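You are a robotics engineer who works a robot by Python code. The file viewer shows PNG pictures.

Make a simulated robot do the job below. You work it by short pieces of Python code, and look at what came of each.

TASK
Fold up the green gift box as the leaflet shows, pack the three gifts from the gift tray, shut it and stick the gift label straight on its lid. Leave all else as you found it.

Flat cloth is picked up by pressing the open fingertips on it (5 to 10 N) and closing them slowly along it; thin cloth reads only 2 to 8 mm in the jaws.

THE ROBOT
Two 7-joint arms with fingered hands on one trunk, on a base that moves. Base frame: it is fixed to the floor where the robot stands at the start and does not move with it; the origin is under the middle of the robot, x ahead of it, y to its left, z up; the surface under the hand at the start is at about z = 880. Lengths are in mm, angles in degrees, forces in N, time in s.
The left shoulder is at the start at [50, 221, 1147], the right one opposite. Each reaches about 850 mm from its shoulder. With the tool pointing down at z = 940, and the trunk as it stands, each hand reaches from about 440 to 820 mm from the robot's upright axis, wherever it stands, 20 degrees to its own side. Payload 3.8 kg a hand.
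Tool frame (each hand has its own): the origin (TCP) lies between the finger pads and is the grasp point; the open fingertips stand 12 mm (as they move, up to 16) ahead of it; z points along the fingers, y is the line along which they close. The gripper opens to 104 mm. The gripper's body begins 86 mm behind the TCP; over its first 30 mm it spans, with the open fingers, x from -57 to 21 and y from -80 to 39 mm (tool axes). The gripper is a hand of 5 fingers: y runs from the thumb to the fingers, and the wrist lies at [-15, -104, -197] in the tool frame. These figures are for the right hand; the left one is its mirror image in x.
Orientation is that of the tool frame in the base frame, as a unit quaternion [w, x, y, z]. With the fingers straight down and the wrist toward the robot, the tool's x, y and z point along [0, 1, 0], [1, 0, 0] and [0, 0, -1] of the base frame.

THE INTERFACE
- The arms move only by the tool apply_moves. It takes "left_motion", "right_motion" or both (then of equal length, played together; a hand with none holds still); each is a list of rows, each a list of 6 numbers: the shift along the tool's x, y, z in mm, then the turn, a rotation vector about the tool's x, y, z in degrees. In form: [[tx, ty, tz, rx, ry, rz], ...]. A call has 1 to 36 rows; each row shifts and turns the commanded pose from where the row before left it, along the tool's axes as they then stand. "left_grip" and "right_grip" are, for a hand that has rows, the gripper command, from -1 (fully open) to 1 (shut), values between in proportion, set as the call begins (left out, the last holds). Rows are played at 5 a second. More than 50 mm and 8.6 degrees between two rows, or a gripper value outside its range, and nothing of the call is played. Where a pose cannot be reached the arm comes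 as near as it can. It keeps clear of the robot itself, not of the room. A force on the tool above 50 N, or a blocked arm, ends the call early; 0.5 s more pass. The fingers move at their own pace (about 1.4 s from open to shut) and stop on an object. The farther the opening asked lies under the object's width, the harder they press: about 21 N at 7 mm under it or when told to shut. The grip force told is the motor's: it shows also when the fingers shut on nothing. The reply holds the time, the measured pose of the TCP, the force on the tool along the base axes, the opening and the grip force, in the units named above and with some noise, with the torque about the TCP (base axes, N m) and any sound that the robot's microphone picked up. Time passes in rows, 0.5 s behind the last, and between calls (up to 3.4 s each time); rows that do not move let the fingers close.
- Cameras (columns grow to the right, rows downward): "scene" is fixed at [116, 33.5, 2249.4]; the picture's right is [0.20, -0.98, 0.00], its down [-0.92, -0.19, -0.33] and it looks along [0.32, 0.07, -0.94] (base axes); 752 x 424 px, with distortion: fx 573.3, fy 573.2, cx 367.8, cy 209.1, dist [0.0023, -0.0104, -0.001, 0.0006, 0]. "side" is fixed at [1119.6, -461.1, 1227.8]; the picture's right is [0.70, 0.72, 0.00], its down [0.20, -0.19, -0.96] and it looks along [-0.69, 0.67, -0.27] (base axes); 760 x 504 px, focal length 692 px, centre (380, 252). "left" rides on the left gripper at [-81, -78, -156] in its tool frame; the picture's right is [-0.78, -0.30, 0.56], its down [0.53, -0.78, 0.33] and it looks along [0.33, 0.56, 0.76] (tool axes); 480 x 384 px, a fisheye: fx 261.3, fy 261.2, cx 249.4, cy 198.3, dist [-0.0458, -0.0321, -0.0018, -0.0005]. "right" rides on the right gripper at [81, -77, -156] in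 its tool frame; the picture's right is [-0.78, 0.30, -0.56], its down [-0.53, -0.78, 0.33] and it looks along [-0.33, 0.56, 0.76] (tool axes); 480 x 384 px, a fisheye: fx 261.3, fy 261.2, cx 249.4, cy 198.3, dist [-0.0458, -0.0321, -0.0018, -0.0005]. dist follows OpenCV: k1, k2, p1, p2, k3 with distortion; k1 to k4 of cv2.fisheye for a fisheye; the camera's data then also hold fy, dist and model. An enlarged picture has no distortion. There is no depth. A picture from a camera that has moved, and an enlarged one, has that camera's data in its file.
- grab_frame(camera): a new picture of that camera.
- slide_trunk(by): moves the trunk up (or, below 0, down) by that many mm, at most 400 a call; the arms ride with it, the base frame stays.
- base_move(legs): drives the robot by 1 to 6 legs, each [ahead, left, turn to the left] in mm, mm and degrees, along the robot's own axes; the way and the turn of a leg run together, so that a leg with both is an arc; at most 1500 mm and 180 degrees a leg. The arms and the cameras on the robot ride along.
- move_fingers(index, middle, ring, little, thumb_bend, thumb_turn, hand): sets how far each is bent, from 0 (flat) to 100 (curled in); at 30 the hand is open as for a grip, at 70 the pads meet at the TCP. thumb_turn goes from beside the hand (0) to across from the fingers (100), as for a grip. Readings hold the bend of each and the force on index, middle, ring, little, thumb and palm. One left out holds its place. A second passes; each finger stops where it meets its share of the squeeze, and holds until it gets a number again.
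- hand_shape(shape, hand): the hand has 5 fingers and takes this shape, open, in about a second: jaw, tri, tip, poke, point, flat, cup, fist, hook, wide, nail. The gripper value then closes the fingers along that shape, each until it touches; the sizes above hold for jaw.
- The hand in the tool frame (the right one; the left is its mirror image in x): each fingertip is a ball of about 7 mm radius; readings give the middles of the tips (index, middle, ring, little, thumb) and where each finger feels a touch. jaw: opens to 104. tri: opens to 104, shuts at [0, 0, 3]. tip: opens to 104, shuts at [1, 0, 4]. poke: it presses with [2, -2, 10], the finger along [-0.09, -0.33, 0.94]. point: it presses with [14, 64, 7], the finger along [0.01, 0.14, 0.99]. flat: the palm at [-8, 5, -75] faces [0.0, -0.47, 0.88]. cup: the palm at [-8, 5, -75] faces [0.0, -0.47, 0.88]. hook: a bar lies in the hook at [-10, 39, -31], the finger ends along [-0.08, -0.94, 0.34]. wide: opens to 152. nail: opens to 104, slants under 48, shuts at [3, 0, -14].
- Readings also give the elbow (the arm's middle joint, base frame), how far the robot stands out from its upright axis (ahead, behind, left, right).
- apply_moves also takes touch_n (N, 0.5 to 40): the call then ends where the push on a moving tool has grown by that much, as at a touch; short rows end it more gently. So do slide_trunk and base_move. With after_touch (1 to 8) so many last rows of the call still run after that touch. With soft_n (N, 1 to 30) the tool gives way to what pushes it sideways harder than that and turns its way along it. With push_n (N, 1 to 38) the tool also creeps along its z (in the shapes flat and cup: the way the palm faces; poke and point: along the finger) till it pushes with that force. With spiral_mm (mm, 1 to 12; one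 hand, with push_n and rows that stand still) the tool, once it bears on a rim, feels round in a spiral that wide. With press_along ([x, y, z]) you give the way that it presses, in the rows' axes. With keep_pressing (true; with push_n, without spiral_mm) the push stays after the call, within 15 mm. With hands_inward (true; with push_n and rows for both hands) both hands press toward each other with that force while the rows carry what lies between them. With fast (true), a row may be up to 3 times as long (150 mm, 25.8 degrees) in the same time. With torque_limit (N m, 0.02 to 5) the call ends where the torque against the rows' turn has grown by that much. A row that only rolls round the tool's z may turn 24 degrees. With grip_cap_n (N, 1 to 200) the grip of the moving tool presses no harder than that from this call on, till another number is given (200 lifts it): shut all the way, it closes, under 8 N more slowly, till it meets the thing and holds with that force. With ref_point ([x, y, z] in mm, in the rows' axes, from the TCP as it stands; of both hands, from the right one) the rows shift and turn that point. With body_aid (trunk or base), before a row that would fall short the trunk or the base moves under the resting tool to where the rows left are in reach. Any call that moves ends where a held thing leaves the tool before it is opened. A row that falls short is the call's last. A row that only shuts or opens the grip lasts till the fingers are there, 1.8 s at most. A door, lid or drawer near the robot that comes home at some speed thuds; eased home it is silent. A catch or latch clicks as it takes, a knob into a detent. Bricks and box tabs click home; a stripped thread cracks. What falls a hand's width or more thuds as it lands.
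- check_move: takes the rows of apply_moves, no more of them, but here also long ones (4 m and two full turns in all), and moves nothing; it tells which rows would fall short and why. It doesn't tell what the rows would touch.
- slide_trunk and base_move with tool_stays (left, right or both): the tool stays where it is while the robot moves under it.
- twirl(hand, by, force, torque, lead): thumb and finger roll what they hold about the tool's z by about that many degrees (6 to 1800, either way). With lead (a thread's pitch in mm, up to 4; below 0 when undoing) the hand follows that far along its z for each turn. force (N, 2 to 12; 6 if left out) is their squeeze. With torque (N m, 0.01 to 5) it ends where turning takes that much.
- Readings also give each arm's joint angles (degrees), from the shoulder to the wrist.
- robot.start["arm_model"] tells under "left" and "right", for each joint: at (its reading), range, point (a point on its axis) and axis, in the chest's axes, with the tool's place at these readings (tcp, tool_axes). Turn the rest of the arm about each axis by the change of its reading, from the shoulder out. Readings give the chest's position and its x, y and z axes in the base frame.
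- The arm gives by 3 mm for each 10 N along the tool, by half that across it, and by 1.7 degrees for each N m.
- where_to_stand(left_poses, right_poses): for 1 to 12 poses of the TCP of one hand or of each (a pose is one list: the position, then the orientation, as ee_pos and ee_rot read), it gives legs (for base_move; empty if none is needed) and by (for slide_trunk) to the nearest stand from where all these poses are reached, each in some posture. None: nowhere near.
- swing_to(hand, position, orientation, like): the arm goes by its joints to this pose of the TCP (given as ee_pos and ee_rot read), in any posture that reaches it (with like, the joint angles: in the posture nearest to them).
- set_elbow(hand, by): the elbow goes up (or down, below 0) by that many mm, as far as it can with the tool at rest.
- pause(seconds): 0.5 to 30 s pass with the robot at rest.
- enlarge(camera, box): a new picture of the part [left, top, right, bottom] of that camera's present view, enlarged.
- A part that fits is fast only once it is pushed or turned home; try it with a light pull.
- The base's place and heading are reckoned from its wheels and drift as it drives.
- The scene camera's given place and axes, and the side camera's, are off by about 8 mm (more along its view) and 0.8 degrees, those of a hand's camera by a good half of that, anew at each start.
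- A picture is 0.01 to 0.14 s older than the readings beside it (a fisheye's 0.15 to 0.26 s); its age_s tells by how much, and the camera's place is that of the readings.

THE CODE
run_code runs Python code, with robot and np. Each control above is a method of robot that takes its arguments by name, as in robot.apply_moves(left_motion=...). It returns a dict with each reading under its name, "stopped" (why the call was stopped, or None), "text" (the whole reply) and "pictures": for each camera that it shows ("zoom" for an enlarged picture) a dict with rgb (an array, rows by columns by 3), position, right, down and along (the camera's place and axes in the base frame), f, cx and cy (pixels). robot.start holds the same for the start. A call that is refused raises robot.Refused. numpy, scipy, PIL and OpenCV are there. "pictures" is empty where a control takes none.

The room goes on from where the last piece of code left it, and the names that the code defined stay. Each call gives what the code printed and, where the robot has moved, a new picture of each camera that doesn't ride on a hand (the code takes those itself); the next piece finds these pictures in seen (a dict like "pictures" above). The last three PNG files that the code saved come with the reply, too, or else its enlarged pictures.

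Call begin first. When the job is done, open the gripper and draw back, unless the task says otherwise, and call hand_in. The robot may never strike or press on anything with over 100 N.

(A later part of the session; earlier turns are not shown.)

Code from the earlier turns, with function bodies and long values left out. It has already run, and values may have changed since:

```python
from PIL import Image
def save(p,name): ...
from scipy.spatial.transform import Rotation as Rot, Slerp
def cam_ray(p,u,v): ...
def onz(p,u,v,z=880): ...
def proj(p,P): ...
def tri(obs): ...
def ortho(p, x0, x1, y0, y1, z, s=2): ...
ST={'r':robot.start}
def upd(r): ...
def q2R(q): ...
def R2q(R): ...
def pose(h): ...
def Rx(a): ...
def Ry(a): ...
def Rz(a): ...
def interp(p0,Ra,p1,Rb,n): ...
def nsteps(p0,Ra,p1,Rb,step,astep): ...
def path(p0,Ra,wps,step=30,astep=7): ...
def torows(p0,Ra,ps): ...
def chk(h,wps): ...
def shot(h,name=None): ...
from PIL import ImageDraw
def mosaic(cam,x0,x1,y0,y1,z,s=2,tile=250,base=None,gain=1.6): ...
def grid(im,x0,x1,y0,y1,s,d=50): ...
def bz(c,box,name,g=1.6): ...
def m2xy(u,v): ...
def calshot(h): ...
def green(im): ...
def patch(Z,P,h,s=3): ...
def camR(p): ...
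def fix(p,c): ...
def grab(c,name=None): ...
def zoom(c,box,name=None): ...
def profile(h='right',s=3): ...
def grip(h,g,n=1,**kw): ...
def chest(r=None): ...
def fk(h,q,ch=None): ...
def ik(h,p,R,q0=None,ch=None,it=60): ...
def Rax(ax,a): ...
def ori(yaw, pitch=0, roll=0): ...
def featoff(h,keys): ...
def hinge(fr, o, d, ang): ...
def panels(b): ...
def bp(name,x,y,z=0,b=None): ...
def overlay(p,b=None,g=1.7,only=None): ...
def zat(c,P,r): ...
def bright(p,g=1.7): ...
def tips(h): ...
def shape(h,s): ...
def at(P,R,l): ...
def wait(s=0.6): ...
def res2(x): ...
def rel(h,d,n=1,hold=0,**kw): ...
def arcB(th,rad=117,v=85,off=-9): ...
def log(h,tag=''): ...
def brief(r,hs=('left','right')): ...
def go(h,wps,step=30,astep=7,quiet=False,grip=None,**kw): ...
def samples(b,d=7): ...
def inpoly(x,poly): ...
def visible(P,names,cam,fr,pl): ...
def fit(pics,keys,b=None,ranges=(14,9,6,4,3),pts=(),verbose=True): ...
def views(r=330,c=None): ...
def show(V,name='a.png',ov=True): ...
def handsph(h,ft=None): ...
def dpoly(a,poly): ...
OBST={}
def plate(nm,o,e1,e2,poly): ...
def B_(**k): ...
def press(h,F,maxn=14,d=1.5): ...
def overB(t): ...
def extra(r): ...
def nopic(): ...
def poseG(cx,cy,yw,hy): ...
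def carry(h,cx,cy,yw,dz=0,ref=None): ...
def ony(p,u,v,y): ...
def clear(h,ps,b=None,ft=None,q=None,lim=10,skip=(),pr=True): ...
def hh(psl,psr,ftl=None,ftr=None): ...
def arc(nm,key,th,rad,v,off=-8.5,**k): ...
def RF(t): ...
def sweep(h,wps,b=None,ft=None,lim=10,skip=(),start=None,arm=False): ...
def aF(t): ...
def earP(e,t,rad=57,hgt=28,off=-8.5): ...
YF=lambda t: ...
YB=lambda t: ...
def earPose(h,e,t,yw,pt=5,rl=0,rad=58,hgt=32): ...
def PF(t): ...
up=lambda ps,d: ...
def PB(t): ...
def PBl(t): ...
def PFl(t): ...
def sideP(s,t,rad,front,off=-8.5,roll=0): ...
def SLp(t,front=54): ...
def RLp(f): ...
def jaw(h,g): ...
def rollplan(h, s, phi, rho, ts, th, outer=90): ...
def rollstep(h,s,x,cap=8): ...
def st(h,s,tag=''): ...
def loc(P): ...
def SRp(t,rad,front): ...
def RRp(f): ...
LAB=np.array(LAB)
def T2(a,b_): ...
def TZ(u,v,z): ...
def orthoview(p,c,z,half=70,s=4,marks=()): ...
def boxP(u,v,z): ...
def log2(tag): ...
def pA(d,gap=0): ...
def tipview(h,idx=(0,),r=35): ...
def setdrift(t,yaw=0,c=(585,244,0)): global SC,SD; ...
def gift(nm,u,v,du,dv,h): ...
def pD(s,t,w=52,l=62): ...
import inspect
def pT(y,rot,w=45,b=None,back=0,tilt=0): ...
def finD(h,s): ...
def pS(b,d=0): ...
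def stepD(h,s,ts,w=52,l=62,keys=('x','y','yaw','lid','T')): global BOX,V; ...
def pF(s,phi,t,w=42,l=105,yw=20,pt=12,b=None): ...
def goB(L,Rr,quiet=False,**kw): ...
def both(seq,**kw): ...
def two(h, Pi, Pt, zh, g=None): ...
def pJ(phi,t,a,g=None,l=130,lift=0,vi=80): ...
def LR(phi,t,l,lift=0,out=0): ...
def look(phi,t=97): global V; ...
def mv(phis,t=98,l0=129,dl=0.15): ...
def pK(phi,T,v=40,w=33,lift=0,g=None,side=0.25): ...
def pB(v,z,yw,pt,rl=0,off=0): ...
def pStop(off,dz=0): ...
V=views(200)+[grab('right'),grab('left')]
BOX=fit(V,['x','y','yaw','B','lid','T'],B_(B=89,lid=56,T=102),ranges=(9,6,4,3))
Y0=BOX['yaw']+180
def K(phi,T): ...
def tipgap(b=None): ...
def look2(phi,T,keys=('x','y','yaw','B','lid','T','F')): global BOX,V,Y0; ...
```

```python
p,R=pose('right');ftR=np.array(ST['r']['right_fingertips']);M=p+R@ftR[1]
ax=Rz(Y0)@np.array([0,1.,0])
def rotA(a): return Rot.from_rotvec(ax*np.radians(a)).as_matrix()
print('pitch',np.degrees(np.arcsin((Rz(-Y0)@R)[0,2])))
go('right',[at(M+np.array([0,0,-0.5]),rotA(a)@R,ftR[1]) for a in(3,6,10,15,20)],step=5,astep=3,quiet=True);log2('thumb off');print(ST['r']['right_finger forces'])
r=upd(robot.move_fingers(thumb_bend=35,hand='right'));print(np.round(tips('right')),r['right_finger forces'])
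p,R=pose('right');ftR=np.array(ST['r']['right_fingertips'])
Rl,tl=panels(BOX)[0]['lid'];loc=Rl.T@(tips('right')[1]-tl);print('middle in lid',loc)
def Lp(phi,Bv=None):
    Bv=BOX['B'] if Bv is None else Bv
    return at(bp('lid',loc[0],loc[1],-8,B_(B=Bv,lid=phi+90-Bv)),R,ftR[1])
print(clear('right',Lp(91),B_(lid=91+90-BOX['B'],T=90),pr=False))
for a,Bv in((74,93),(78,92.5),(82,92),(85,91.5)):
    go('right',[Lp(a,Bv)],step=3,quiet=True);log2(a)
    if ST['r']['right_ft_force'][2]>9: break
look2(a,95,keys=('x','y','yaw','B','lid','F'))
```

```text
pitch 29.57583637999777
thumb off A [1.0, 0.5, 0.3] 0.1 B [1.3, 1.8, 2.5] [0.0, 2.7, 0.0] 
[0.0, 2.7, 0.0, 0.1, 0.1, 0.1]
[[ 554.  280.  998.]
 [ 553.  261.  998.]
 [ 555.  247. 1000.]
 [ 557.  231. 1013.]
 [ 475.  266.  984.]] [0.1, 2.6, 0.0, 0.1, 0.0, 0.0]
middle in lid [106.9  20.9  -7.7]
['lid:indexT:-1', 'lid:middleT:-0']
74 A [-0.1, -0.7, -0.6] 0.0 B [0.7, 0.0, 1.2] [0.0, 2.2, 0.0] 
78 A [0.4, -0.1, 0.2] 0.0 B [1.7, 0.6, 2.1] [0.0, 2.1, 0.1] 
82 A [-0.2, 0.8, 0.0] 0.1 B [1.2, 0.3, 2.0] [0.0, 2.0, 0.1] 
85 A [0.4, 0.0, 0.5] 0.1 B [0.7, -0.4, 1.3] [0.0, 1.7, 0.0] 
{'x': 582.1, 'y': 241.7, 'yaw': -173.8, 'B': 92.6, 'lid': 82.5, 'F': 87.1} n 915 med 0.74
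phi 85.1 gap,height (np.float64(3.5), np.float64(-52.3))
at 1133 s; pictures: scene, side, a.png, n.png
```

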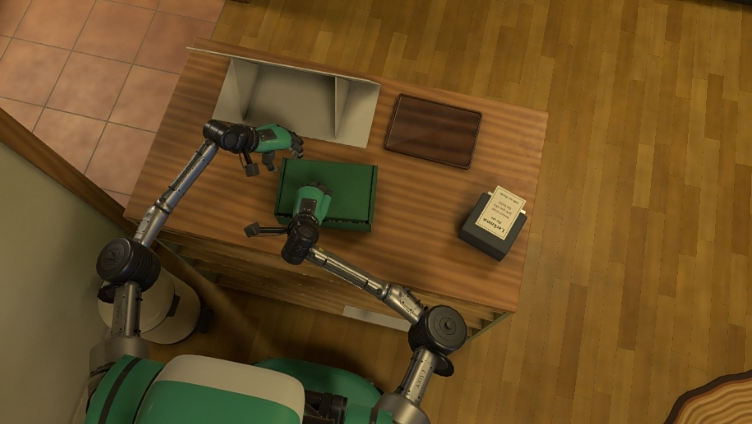

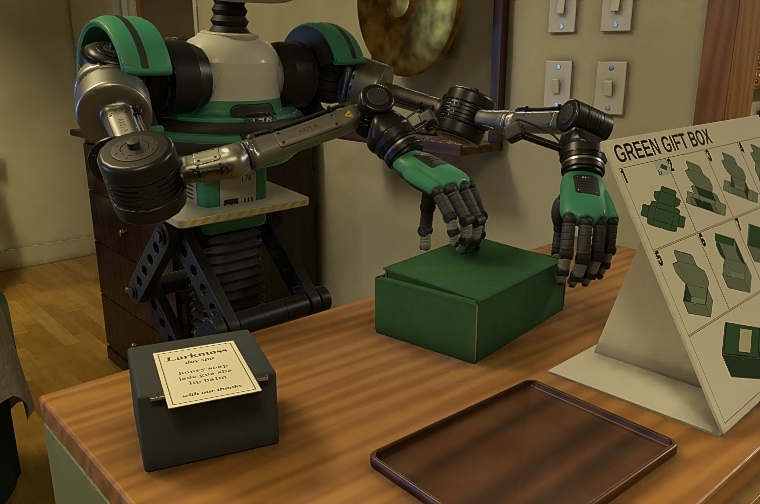

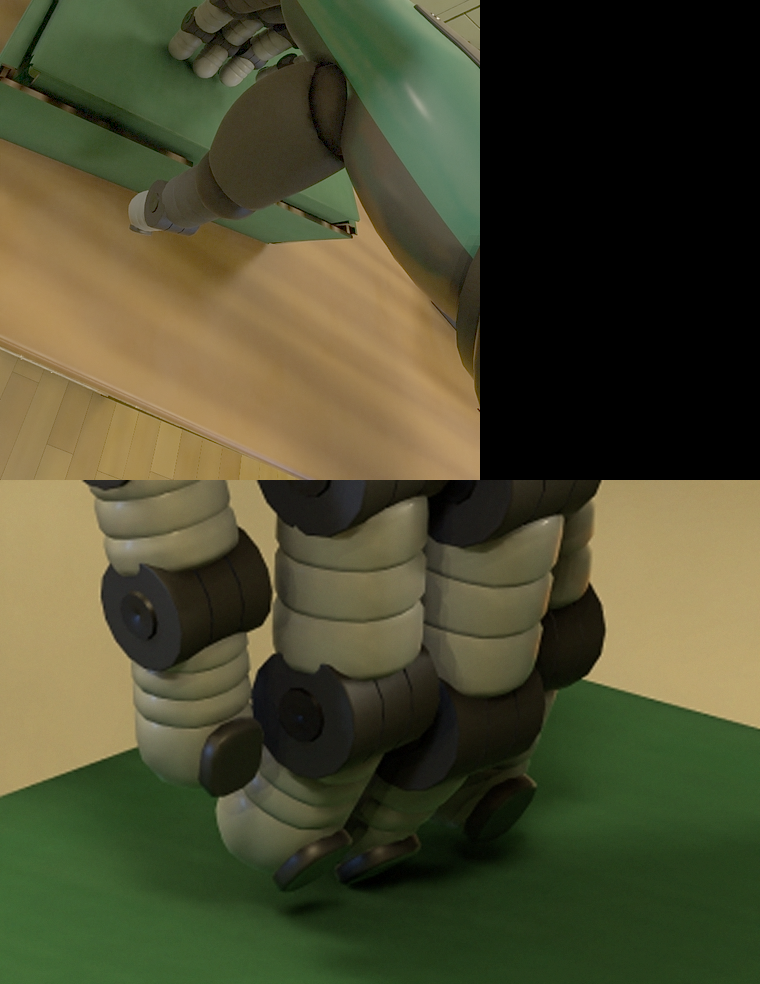

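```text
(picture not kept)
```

```python
rel('left',[10,4,0],1)
for a in(87,88.5,90,91,92,93,94):
    go('right',[Lp(a,92)],step=3,quiet=True);log2(a);print('   tip z',tips('right')[1,2])
    if max(ST['r']['right_finger forces'][:3])>5 or ST['r']['right_ft_force'][2]>6: break
wait(2.0)
za=zat('side',bp('base',20,110,70),70)
for i in range(4):
    rel('right',[0,0,2],1,2);print(tips('right')[1,2],ST['r']['right_finger forces'][:3])
rel('right',[0,0,40],3);rel('left',[5,25,60],3)
wait(3)
V=views(200)+[grab('right'),grab('left')]
BOX=fit(V,['x','y','yaw','B','lid','F'],B_(lid=88,T=90),ranges=(6,4,3));Y0=BOX['yaw']+180;print('phi',round(BOX['lid']+BOX['B']-90,1))
show([za,V[1]],ov=False);nopic()
```

```text
87 A [1.0, -0.5, 1.0] 0.0 B [1.0, -0.2, 2.0] [0.1, 1.6, 0.1] 
   tip z 965.4772841203469
88.5 A [0.0, -0.3, 0.1] 0.0 B [-0.3, 0.3, 1.4] [0.0, 1.6, 0.0] 
   tip z 966.6241690541692
90 A [-0.2, 0.9, 0.0] 0.0 B [-0.2, 0.8, 1.1] [0.0, 1.8, 0.0] 
   tip z 962.3186982948674
91 A [-0.6, -0.1, 0.3] 0.0 B [0.0, 1.2, 3.2] [0.0, 2.9, 0.1] 
   tip z 960.8092512300092
92 A [0.4, -1.4, 0.0] 0.0 B [0.5, -0.8, 5.8] [0.0, 6.2, 0.1] 
   tip z 961.3293978427563
961.6499066190497 [0.1, 3.5, 0.0]
960.168461491597 [0.1, 1.5, 0.0]
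963.4324615515252 [0.0, 0.1, 0.1]
964.4572830701986 [0.1, 0.1, 0.1]
{'x': 581.9, 'y': 241.6, 'yaw': -173.7, 'B': 92.2, 'lid': 88.7, 'F': 87.5} n 970 med 0.68
phi 90.9
at 1150 s; pictures: scene, side, a.png, n.png
```

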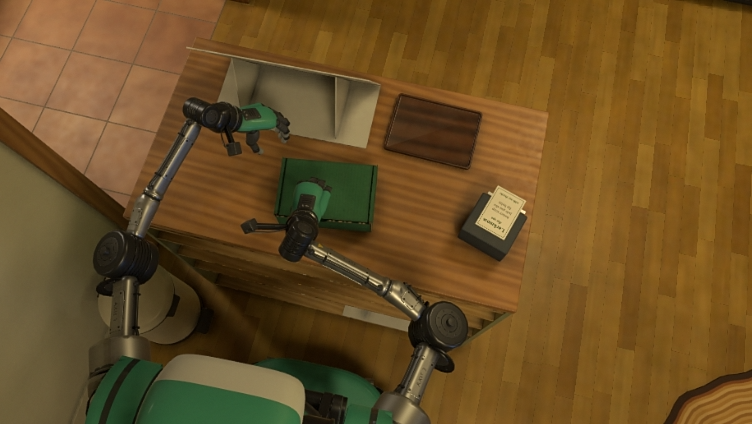

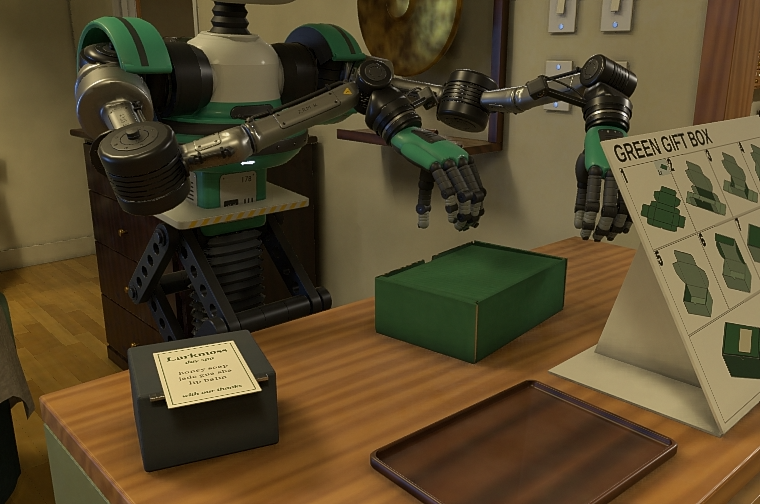

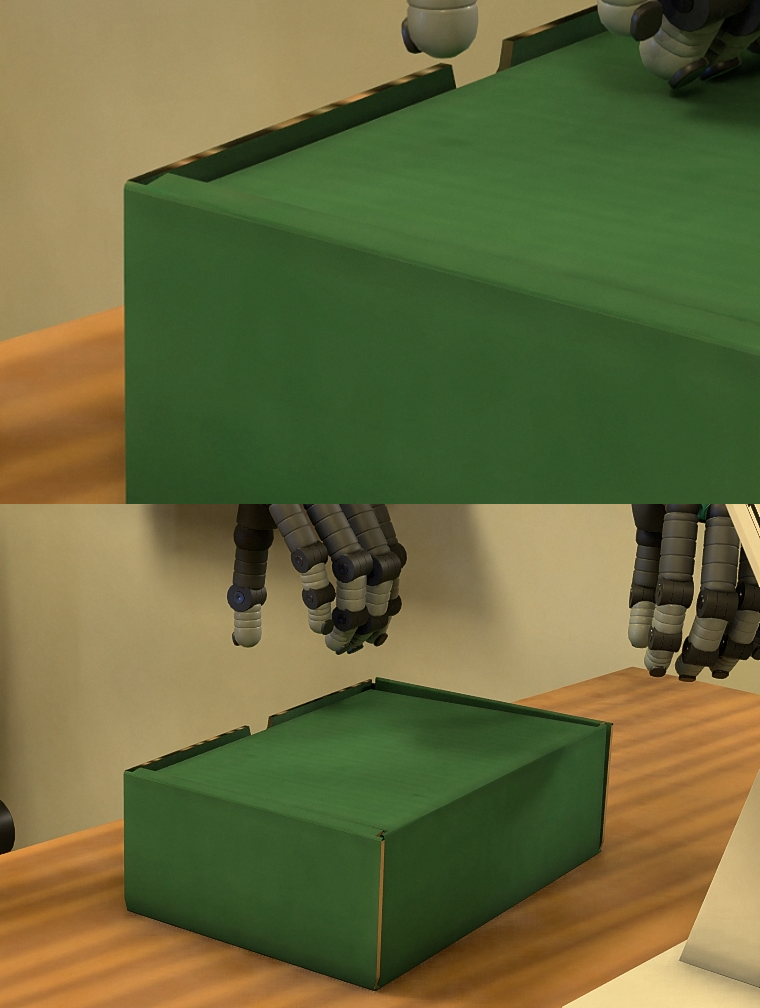

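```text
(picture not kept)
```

```python
p,R=pose('right');wr=[(p+np.array([-10,-60,60]),R),(np.array([500,20,1080.]),ori(10,15))]
p,R=pose('left');wl=[(p+np.array([-30,30,40]),R),(np.array([500,480,1080.]),ori(-30,15))]
sweep('right',wr,arm=True,lim=25);sweep('left',wl,arm=True,lim=25)
go('right',wr);go('left',wl)
z1=zoom('side',[100,310,310,480]);z2=zoom('side',[660,290,760,400]);z3=zoom('scene',[440,170,560,270])
show([z1,z3],'a.png',ov=False);show([z2],'b.png',ov=False);nopic()
```

```text
sweep right {}
  sweep left {}
right pos [ 499.8   21.8 1078.3] F [-0.2, 0.2, -0.1] open 66.3 ff [0.0, 0.0, 0.1, 0.1, 0.0, 0.1] J [ 64  69 -45 126  55 -68  43]
left pos [ 500.2  478.3 1079. ] F [0.0, 0.2, 0.2] open 46.2 ff [0.0, 0.0, 0.1, 0.1, 0.0, 0.0] J [ 70  78 -51 118  83 -53  10]
at 1154 s; pictures: scene, side, a.png, b.png, n.png
```

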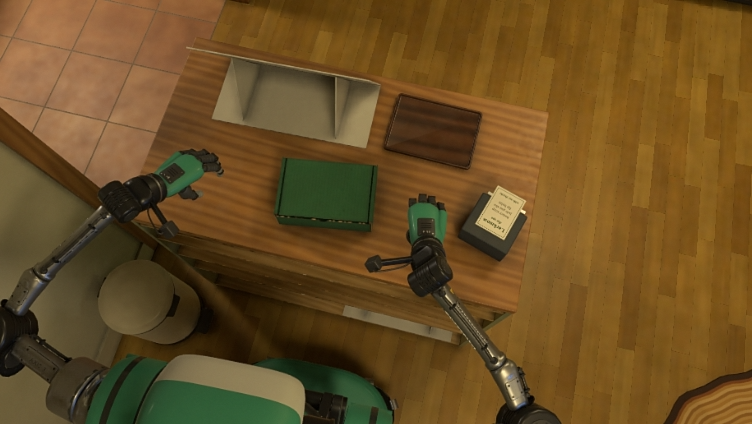

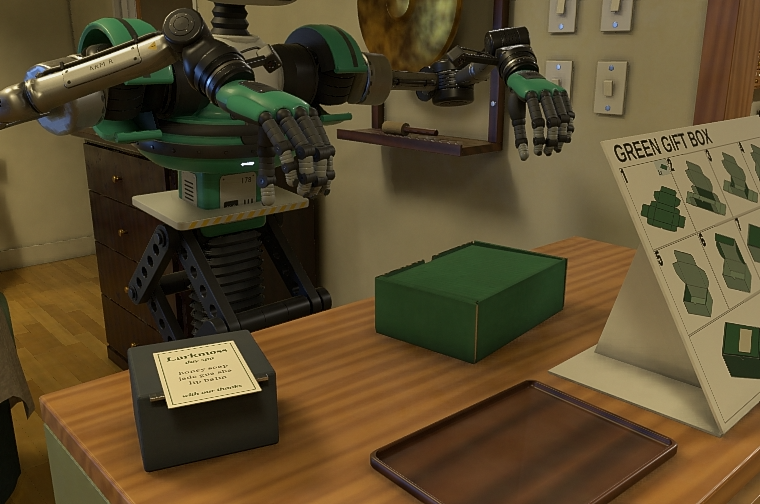

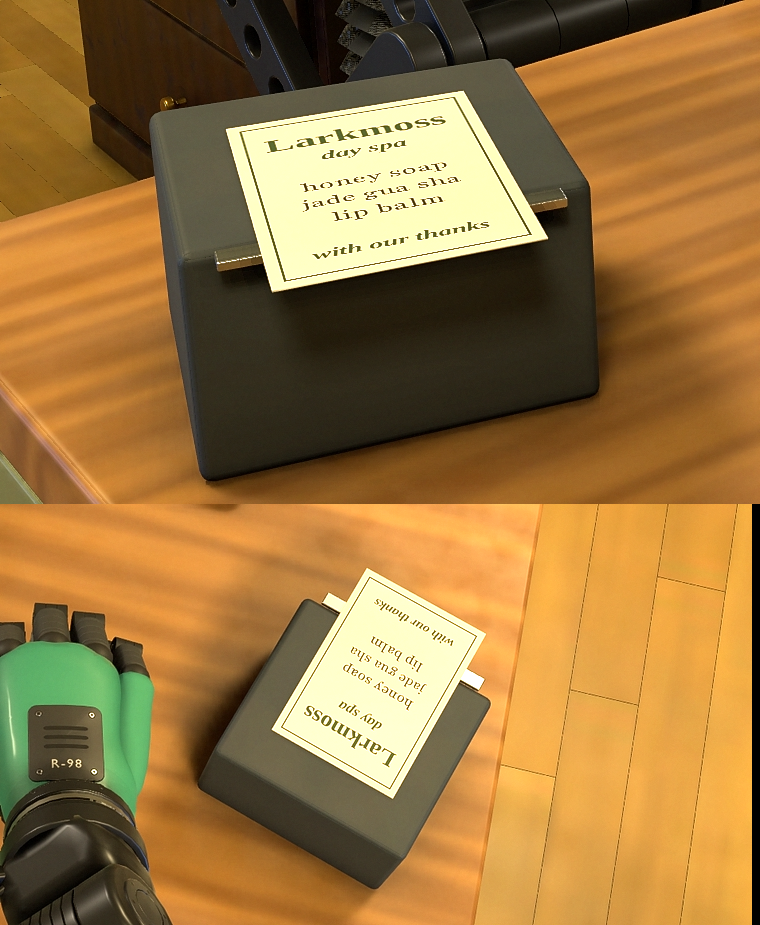

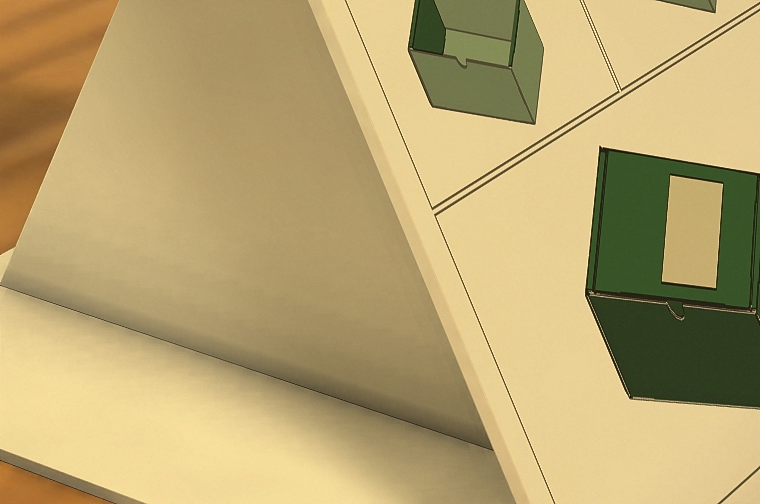

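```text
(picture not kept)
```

```python
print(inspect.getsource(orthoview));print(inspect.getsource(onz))
ps_=grab('scene');pd_=grab('side');pr=grab('right')
for uv in[(668,410),(700,383),(750,372),(751,0),(751,200),(751,423),(600,423)]: print('scene',uv,np.round(onz(ps_,uv,0)))
for uv in[(5,500),(25,440),(30,410),(0,340)]: print('side',uv,np.round(onz(pd_,uv,0)),np.round(onz(pd_,uv,500)))
Image.fromarray(pr['rgb']).resize((960,768),Image.LANCZOS).save('a.png');nopic()
```

```text
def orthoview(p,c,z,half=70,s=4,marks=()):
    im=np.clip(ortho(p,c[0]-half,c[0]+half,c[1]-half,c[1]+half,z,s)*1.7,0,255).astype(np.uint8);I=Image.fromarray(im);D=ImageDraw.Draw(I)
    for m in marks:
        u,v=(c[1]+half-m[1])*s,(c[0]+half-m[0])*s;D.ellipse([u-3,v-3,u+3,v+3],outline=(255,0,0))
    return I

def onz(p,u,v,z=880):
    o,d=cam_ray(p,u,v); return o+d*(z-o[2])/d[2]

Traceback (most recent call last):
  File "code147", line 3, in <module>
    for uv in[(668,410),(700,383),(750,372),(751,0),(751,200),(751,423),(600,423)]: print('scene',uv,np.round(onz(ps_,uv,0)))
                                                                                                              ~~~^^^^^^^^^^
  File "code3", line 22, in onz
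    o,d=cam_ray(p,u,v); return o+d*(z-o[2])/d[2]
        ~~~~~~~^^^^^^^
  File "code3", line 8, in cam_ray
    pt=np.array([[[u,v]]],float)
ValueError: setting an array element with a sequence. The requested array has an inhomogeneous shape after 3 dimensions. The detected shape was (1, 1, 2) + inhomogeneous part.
at 1154 s; pictures: none, as the robot has not moved
```

```python
for uv in[(668,410),(700,383),(750,372),(751,0),(751,200),(751,423),(600,423)]: print('scene',uv,np.round(onz(ps_,*uv,0)))
for uv in[(5,500),(25,440),(30,410),(0,340)]: print('side',uv,np.round(onz(pd_,*uv,0)),np.round(onz(pd_,*uv,500)))
w=(np.array([430,-230,1150.]),ori(-50,0))
sweep('right',[w],arm=True,lim=40);r=chk('right',[w])
if 'every row' in r['text']: go('right',[w])
pr=grab('right')
Image.fromarray(pr['rgb']).resize((960,768),Image.LANCZOS).save('a.png')
im=ortho(pr,-900,1700,-2200,200,0,0.35);Image.fromarray(np.clip(im*1.2,0,255).astype(np.uint8)).save('b.png');nopic()
```

```text
scene (668, 410) [  321. -1036.     0.]
scene (700, 383) [  441. -1150.     0.]
scene (750, 372) [  518. -1334.     0.]
scene (751, 0) [ 2250. -1363.     0.]
scene (751, 200) [ 1223. -1347.     0.]
scene (751, 423) [  334. -1336.     0.]
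scene (600, 423) [ 227. -794.    0.]
side (5, 500) [-848.  -40.    0.] [ -48. -209.  500.]
side (25, 440) [-1145.   110.     0.] [-224. -120.  500.]
side (30, 410) [-1344.   191.     0.] [-342.  -72.  500.]
side (0, 340) [-2096.   313.     0.] [-789.   -0.  500.]
  sweep right {}
every row is in reach
right fingertips at the last pose, as now bent (base frame): [[450.0, -246.0, 1148.0], [435.0, -256.0, 1149.0], [425.0, -268.0, 1152.0], [415.0, -280.0, 1164.0], [391.0, -191.0, 1149.0]]
right pos [ 425.1 -228.  1151.7] F [0.5, -0.2, -0.3] open 66.3 ff [0.0, 0.0, 0.1, 0.0, 0.0, 0.0] J [  74   82  -38  110   60 -107   63]
at 1156 s; pictures: scene, side, a.png, b.png, n.png
```

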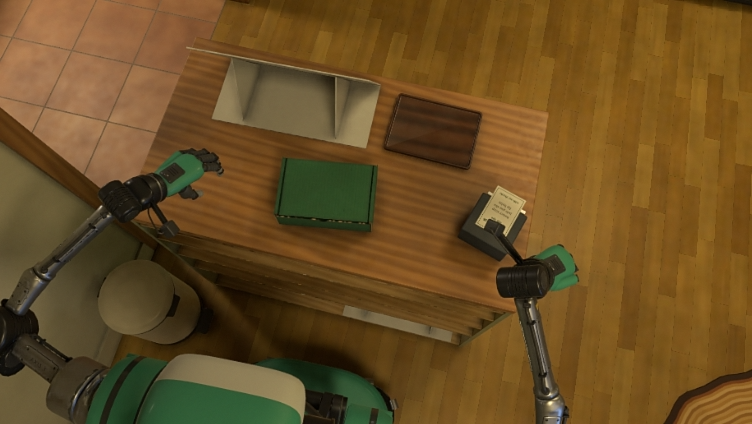

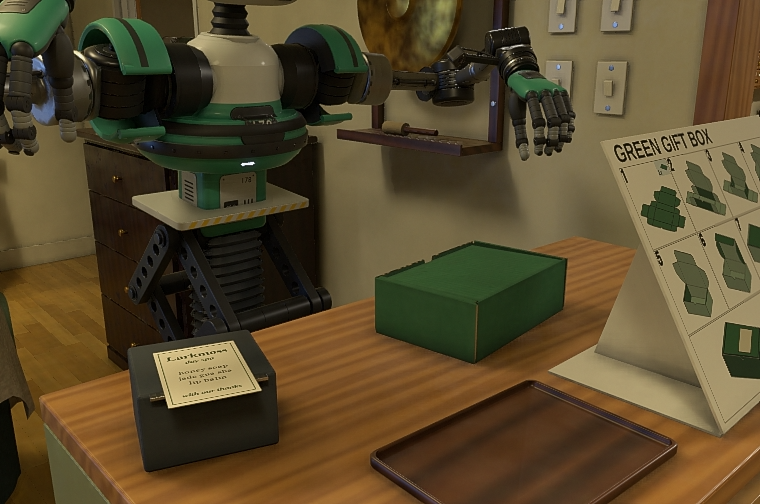

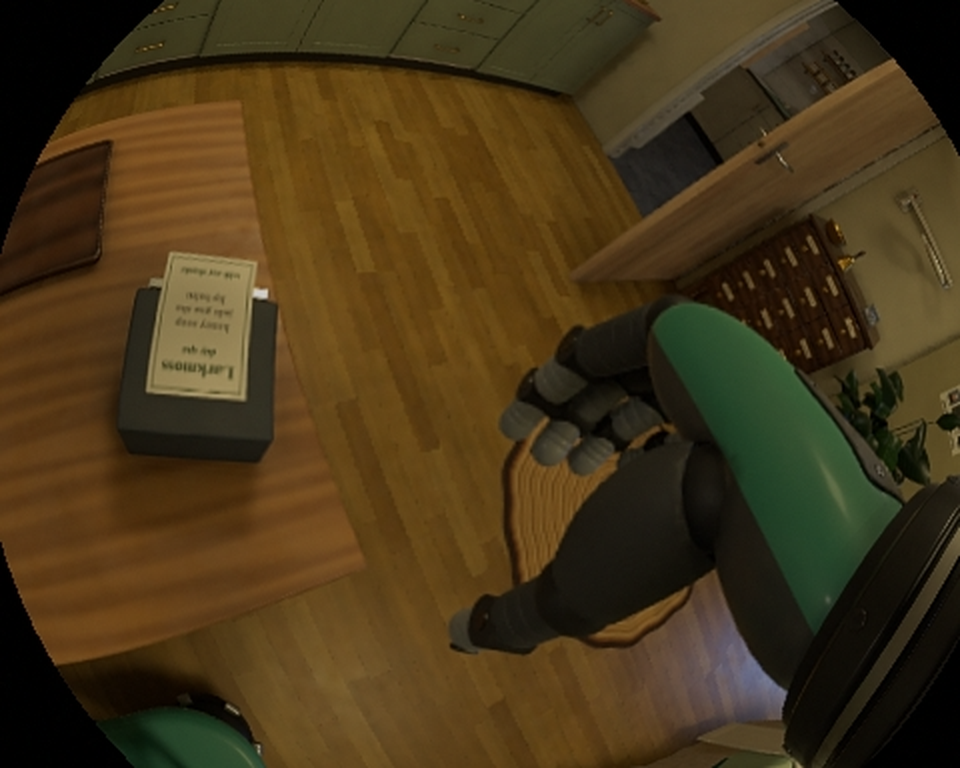

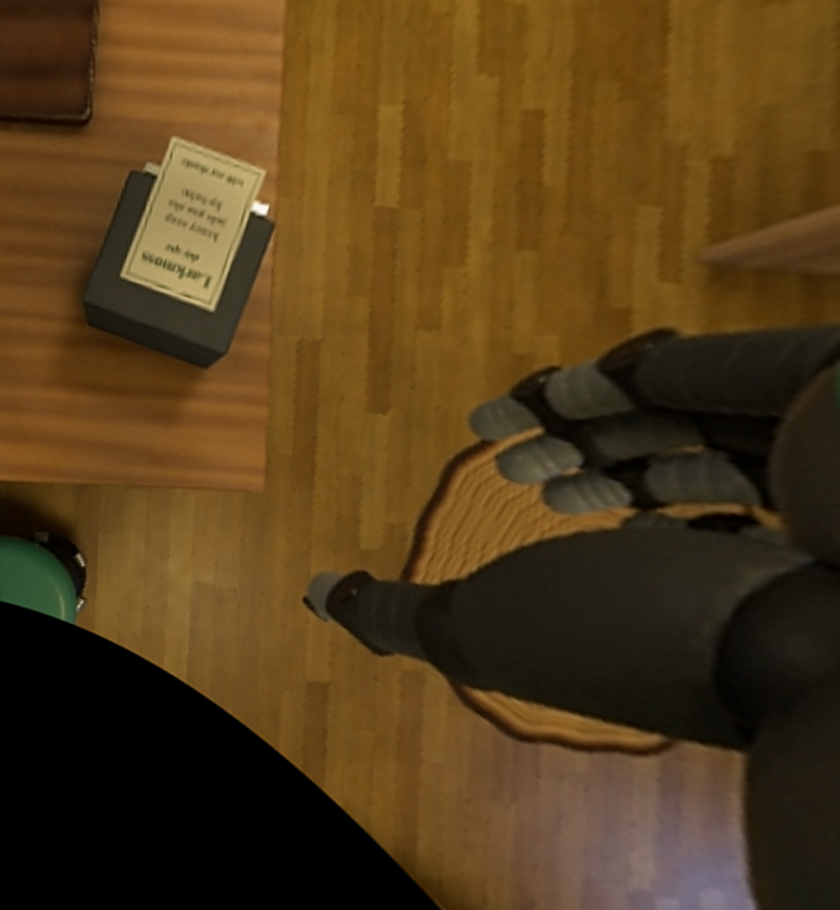

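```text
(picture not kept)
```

```python
for uv in[(350,368),(390,362),(370,380)]: print(uv,np.round(onz(pr,*uv,0)),np.round(onz(pr,*uv,600)))
go('right',[(np.array([480,0,1100.]),ori(10,15))],quiet=True)
shape('left','tri');TRI={}
for g in(-1,0,0.4,0.7,1):
    r=grip('left',g,6);TRI[g]=np.array(r['left_fingertips']);print(g,r['left_opening'],np.round(TRI[g]).tolist(),r['left_finger forces'])
z=zat('left',pose('left')[0],70);z2=zat('side',pose('left')[0]+np.array([0,0,40]),110)
grip('left',0.3,4)
show([z,z2],ov=False);nopic()
```

```text
(350, 368) [-1099. -1449.     0.] [-390. -836.  600.]
(390, 362) [-1727. -2109.     0.] [ -729. -1192.   600.]
(370, 380) [-1558. -1666.     0.] [-637. -953.  600.]
-1 102.0 [[-9.0, 58.0, 3.0], [10.0, 59.0, 4.0], [25.0, -7.0, -55.0], [36.0, -9.0, -62.0], [-1.0, -59.0, 2.0]] [0.1, 0.0, 0.1, 0.1, 0.0, 0.0]
0 51.5 [[-9.0, 34.0, 4.0], [9.0, 33.0, 4.0], [25.0, -7.0, -55.0], [37.0, -8.0, -62.0], [-0.0, -36.0, 3.0]] [0.1, 0.0, 0.0, 0.0, 0.0, 0.1]
0.4 30.4 [[-8.0, 22.0, 4.0], [9.0, 22.0, 5.0], [25.0, -7.0, -55.0], [36.0, -8.0, -62.0], [-0.0, -23.0, 3.0]] [0.0, 0.0, 0.0, 0.0, 0.0, 0.1]
0.7 14.8 [[-8.0, 14.0, 4.0], [9.0, 14.0, 4.0], [25.0, -7.0, -55.0], [36.0, -8.0, -62.0], [0.0, -17.0, 3.0]] [0.1, 0.1, 0.0, 0.1, 0.0, 0.1]
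1 0.0 [[-9.0, 0.0, 3.0], [10.0, -1.0, 1.0], [25.0, -6.0, -65.0], [36.0, -6.0, -69.0], [-1.0, 4.0, -1.0]] [0.0, 0.0, 0.0, 0.0, 0.0, 0.0]
at 1171 s; pictures: scene, side, a.png, n.png
```

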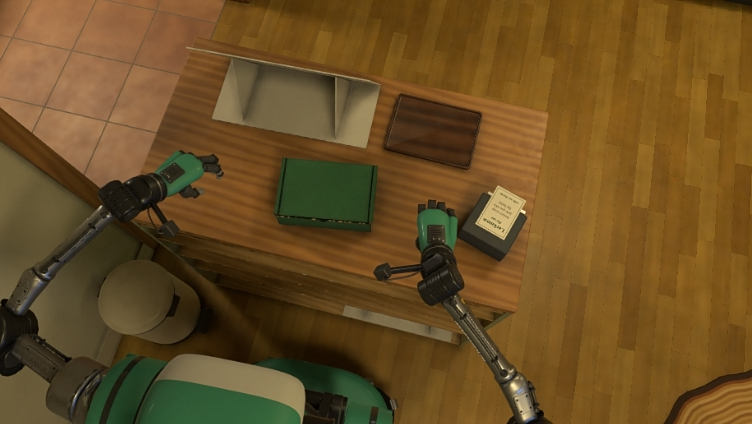

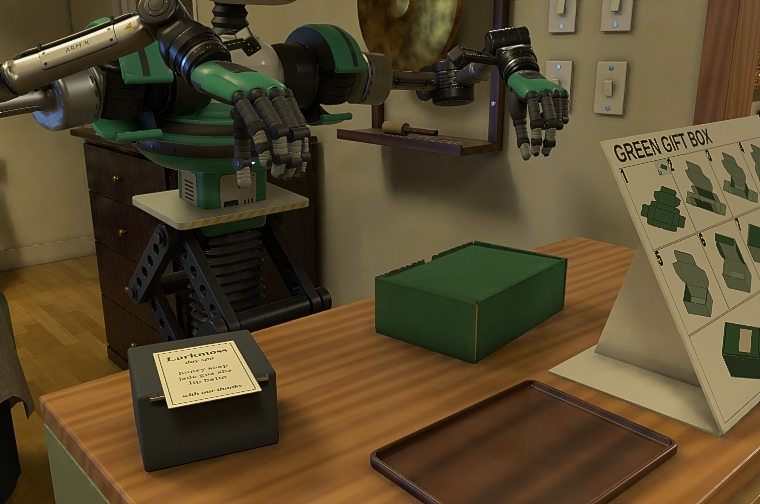

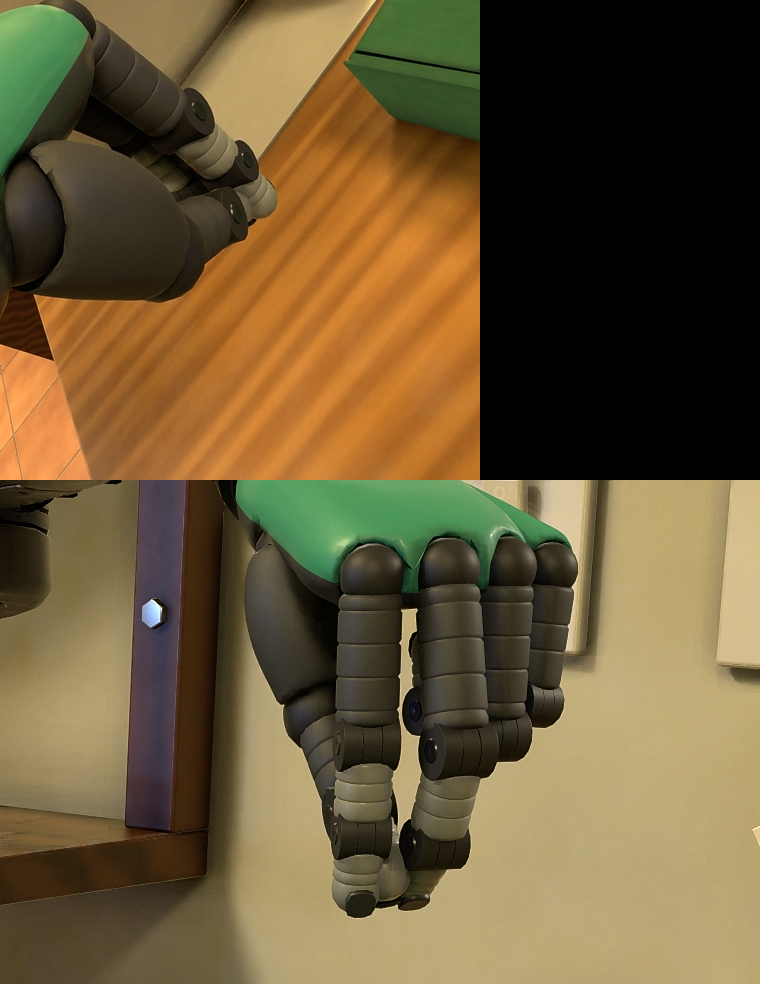

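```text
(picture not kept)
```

```python
shape('left','tip');TIP={}
for g in(-1,0,0.4,0.7,0.9,1):
    r=grip('left',g,6);TIP[g]=np.array(r['left_fingertips']);print(g,r['left_opening'],np.round(TIP[g],1).tolist(),r['left_finger forces'])
grip('left',0.3,4)
print(np.round(LAB,1),OBST['disp'],OBST['table'])
LABc=np.array([[674.2,-164.9],[647.3,-235.6],[540.1,-195.6],[567.3,-124.3]])+[-2,3.5]
ea=(LABc[0]+LABc[1]-LABc[2]-LABc[3]);ea/=np.linalg.norm(ea);eb=np.array([-ea[1],ea[0]]);E0=(LABc[0]+LABc[1])/2
print(np.degrees(np.arctan2(ea[1],ea[0])))
def chB(x,y,hd,z=1191): return (np.array([x,y,z],float),Rz(hd))
print(chest())
for hd in(105,115,125):
    P=np.r_[E0-11*ea-10*eb,956];H=at(P,ori(hd,88),[0,0,3])
    for st in((800,-760,90),(900,-760,95),(950,-720,110)):
        q,e1,e2,el=ik('left',*H,q0=[20,15,-20,90,0,-20,0],ch=chB(*st))
        print(hd,st,np.round(q),round(e1,1),np.round(el),clear('left',H,ft=TIP[0.4],lim=25,pr=False))
```

```text
-1 91.3 [[-0.4, 57.6, 2.1], [7.9, -3.2, -46.6], [25.2, -7.0, -56.3], [37.2, -7.3, -62.1], [0.6, -59.8, 2.2]] [0.0, 0.1, 0.0, 0.0, 0.0, 0.0]
0 51.3 [[-0.9, 32.5, 4.1], [7.6, -4.6, -46.9], [24.4, -7.1, -54.5], [36.3, -8.5, -61.9], [-0.8, -33.6, 2.9]] [0.1, 0.1, 0.1, 0.0, 0.0, 0.1]
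0.4 29.7 [[0.2, 21.8, 4.1], [9.3, -4.1, -46.3], [24.4, -7.1, -54.5], [36.3, -8.5, -61.9], [0.1, -22.8, 3.2]] [0.0, 0.0, 0.1, 0.0, 0.1, 0.0]
0.7 14.6 [[-1.5, 14.8, 3.7], [7.9, -4.2, -47.4], [24.4, -7.1, -54.5], [36.3, -8.5, -61.9], [0.2, -15.7, 3.1]] [0.0, 0.1, 0.0, 0.0, 0.1, 0.0]
0.9 4.2 [[-0.2, 9.6, 3.7], [8.5, -3.8, -47.5], [24.4, -7.1, -54.5], [36.3, -8.5, -61.9], [0.3, -10.1, 3.4]] [0.1, 0.1, 0.0, 0.1, 0.0, 0.1]
1 0.0 [[-2.3, 4.4, 4.1], [8.2, -2.3, -57.9], [25.0, -5.6, -65.1], [37.8, -6.2, -69.8], [1.8, -2.6, 2.6]] [0.0, 0.0, 0.0, 0.1, 0.0, 0.0]
[[ 674.2 -164.9  956.1]
 [ 647.3 -235.6  955.9]
 [ 540.1 -195.6  955.9]
 [ 567.3 -124.3  955.9]] ((array([[1., 0., 0.],
       [0., 1., 0.],
       [0., 0., 1.]]), array([  0.,   0., 953.])), [(np.float64(650.2772906995518), np.float64(-132.18852620211493)), (np.float64(610.180886401282), np.float64(-244.24375873456682)), (np.float64(505.69950235538226), np.float64(-205.32221476936496)), (np.float64(548.3907762540294), np.float64(-95.04934988930967))]) ((array([[1., 0., 0.],
       [0., 1., 0.],
       [0., 0., 1.]]), array([  0. ,   0. , 878.5])), [(441, 735), (396, -263), (945, -285), (985, 705)])
-20.62932843388458
(array([ -18.1,  239.2, 1188.9]), array([[ 1. ,  0. ,  0.1],
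       [-0. ,  1. , -0. ],
       [-0.1,  0. ,  1. ]]))
105 (800, -760, 90) [ -4.   1. -18.  93.  36.  48. -47.] 0.0 [ 584. -714.  898.] ['disp:little2:10', 'disp:ring2:12', 'label:middle2:-0', 'label:ring2:8', 'dispS0:thumbT:9', 'dispS0:little2:11', 'dispS1:little2:11', 'dispS1:ring2:12']
105 (900, -760, 95) [ -4.   1.  -7.  92.  22.  40. -27.] 0.0 [ 673. -730.  898.] ['disp:little2:10', 'disp:ring2:12', 'label:middle2:-0', 'label:ring2:8', 'dispS0:thumbT:9', 'dispS0:little2:11', 'dispS1:little2:11', 'dispS1:ring2:12']
105 (950, -720, 110) [  1.   3. -15.  88.  17.  38. -17.] 0.0 [ 711. -728.  900.] ['disp:little2:10', 'disp:ring2:12', 'label:middle2:-0', 'label:ring2:8', 'dispS0:thumbT:9', 'dispS0:little2:11', 'dispS1:little2:11', 'dispS1:ring2:12']
115 (800, -760, 90) [  0.   1. -24.  88.  47.  59. -62.] 0.0 [ 586. -692.  899.] ['table:cam:18', 'disp:thumbT:18', 'disp:little2:19', 'label:middle2:-0', 'label:ring2:7', 'dispS0:thumbT:9', 'dispS0:little2:20', 'dispS1:little2:20', 'dispS1:ring2:20']
115 (900, -760, 95) [ -1.   0. -12.  90.  36.  47. -46.] 0.0 [ 679. -718.  899.] ['table:cam:18', 'disp:thumbT:18', 'disp:little2:19', 'label:middle2:-0', 'label:ring2:7', 'dispS0:thumbT:9', 'dispS0:little2:20', 'dispS1:little2:20', 'dispS1:ring2:20']
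115 (950, -720, 110) [  2.  -0. -18.  86.  29.  43. -35.] 0.0 [ 727. -720.  900.] ['table:cam:18', 'disp:thumbT:18', 'disp:little2:19', 'label:middle2:-0', 'label:ring2:7', 'dispS0:thumbT:9', 'dispS0:little2:20', 'dispS1:little2:20', 'dispS1:ring2:20']
125 (800, -760, 90) [  6.  -1. -28.  82.  53.  70. -72.] 0.0 [ 596. -666.  903.] ['table:cam:-10', 'disp:thumbT:18', 'disp:indexT:22', 'label:middle2:3', 'label:ring2:5', 'dispS0:thumbT:9', 'dispS0:indexT:22']
125 (900, -760, 95) [  3.   1. -18.  85.  47.  58. -61.] 0.0 [ 678. -696.  901.] ['table:cam:-10', 'disp:thumbT:18', 'disp:indexT:22', 'label:middle2:3', 'label:ring2:5', 'dispS0:thumbT:9', 'dispS0:indexT:22']
125 (950, -720, 110) [  5.  -1. -24.  82.  42.  53. -53.] 0.0 [ 726. -703.  903.] ['table:cam:-10', 'disp:thumbT:18', 'disp:indexT:22', 'label:middle2:3', 'label:ring2:5', 'dispS0:thumbT:9', 'dispS0:indexT:22']
at 1185 s; pictures: scene, side
```

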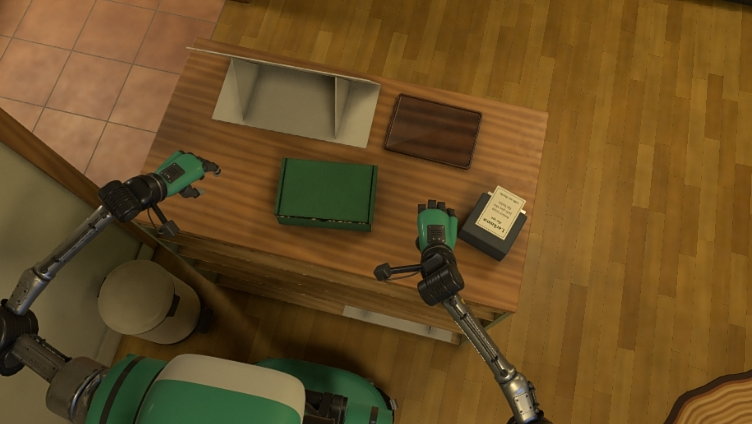

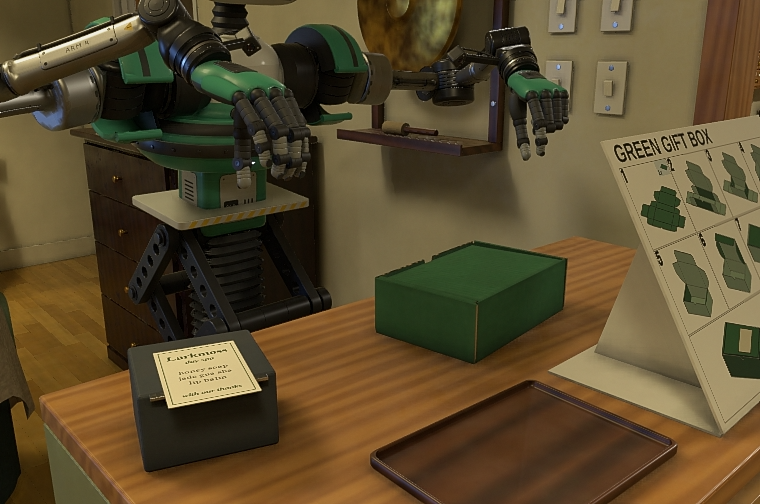

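```python
print({k:ST['r'][k] for k in ST['r'] if 'elbow' in k},ST['r']['stands out'])
rel('left',[0,0,30],1)
r=upd(robot.base_move(legs=[[0,-880,0]]));print(r['robot x, y, heading'],r['stopped']);extra(r)
```

```text
{'left_elbow': [104.9, 739.2, 1164.6], 'right_elbow': [113.0, -260.2, 1153.7]} [557.0, 339.0, 573.0, 572.0]
[-18.6, -622.5, -0.2] None
at 1191 s; pictures: scene, side
```

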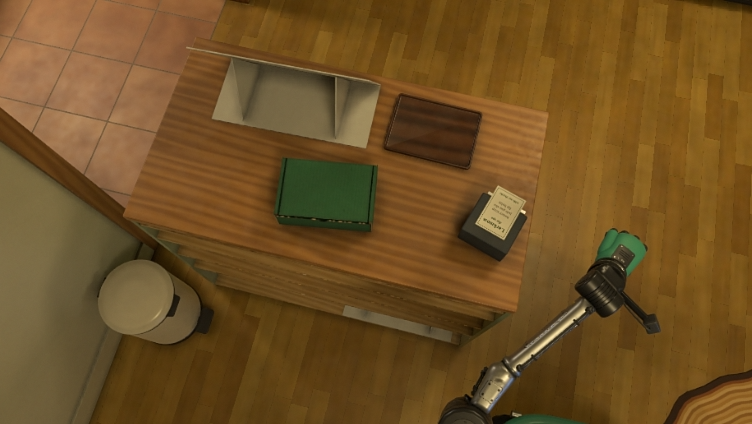

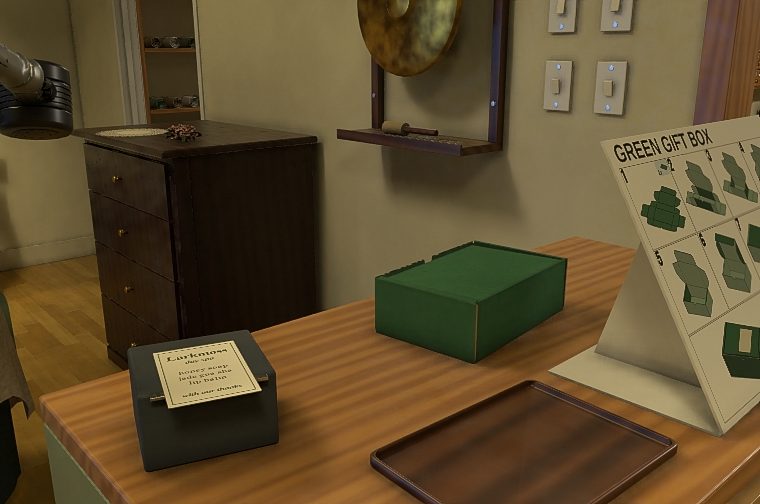

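```python
T=tips('left');print(np.round(T[[0,4]]),pose('left')[0])
p=zat('scene',T[0]+np.array([-30,0,30]),130);I=bright(p);D=ImageDraw.Draw(I)
for i in range(5):
    u,v=proj(p,T[i]);D.ellipse([u-8,v-8,u+8,v+8],outline=(0,255,255))
I.save('a.png')
pl=grab('left');I=bright(pl);D=ImageDraw.Draw(I)
for c in LABc: u,v=proj(pl,np.r_[c,956]);D.ellipse([u-2,v-2,u+2,v+2],outline=(0,255,255))
I.resize((960,768),Image.LANCZOS).save('b.png');nopic()
```

```text
[[ 523. -397. 1110.]
 [ 480. -372. 1099.]] [ 501.1 -384.3 1108. ]
at 1191 s; pictures: a.png, b.png, n.png
```

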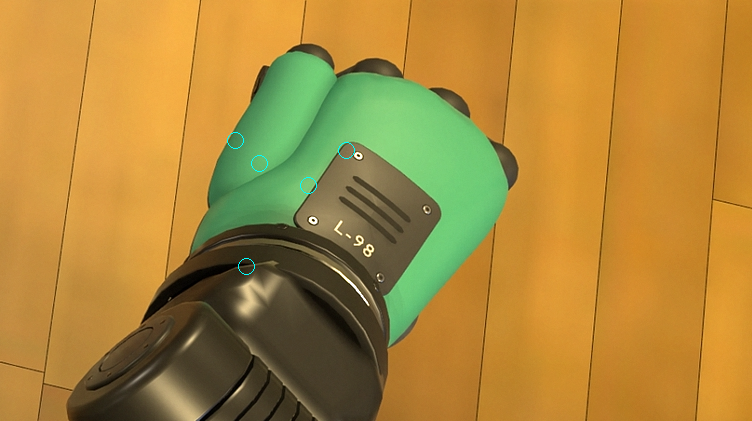

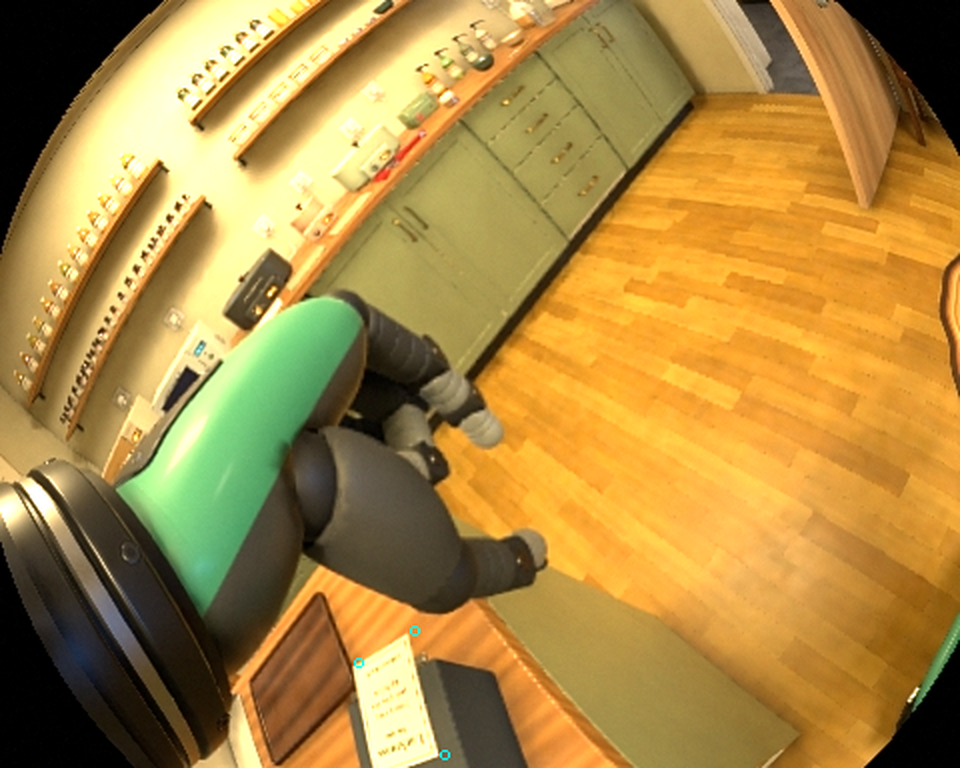

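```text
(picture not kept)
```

```python
r=upd(robot.base_move(legs=[[600,-20,0],[310,-140,0]]));print(r['robot x, y, heading'],r['stopped']);extra(r)
if not r['stopped']:
    r=upd(robot.base_move(legs=[[0,0,95]]));print(r['robot x, y, heading'],r['stopped']);extra(r)
print(pose('left')[0],pose('right')[0])
show([grab('left'),grab('right')],ov=False);nopic()
```

```text
[888.1, -779.6, 0.4] None
[889.3, -782.2, 97.6] None
[ 576.1 -302.7 1110. ] [1052.8 -252.2 1099.9]
at 1203 s; pictures: scene, side, a.png, n.png
```

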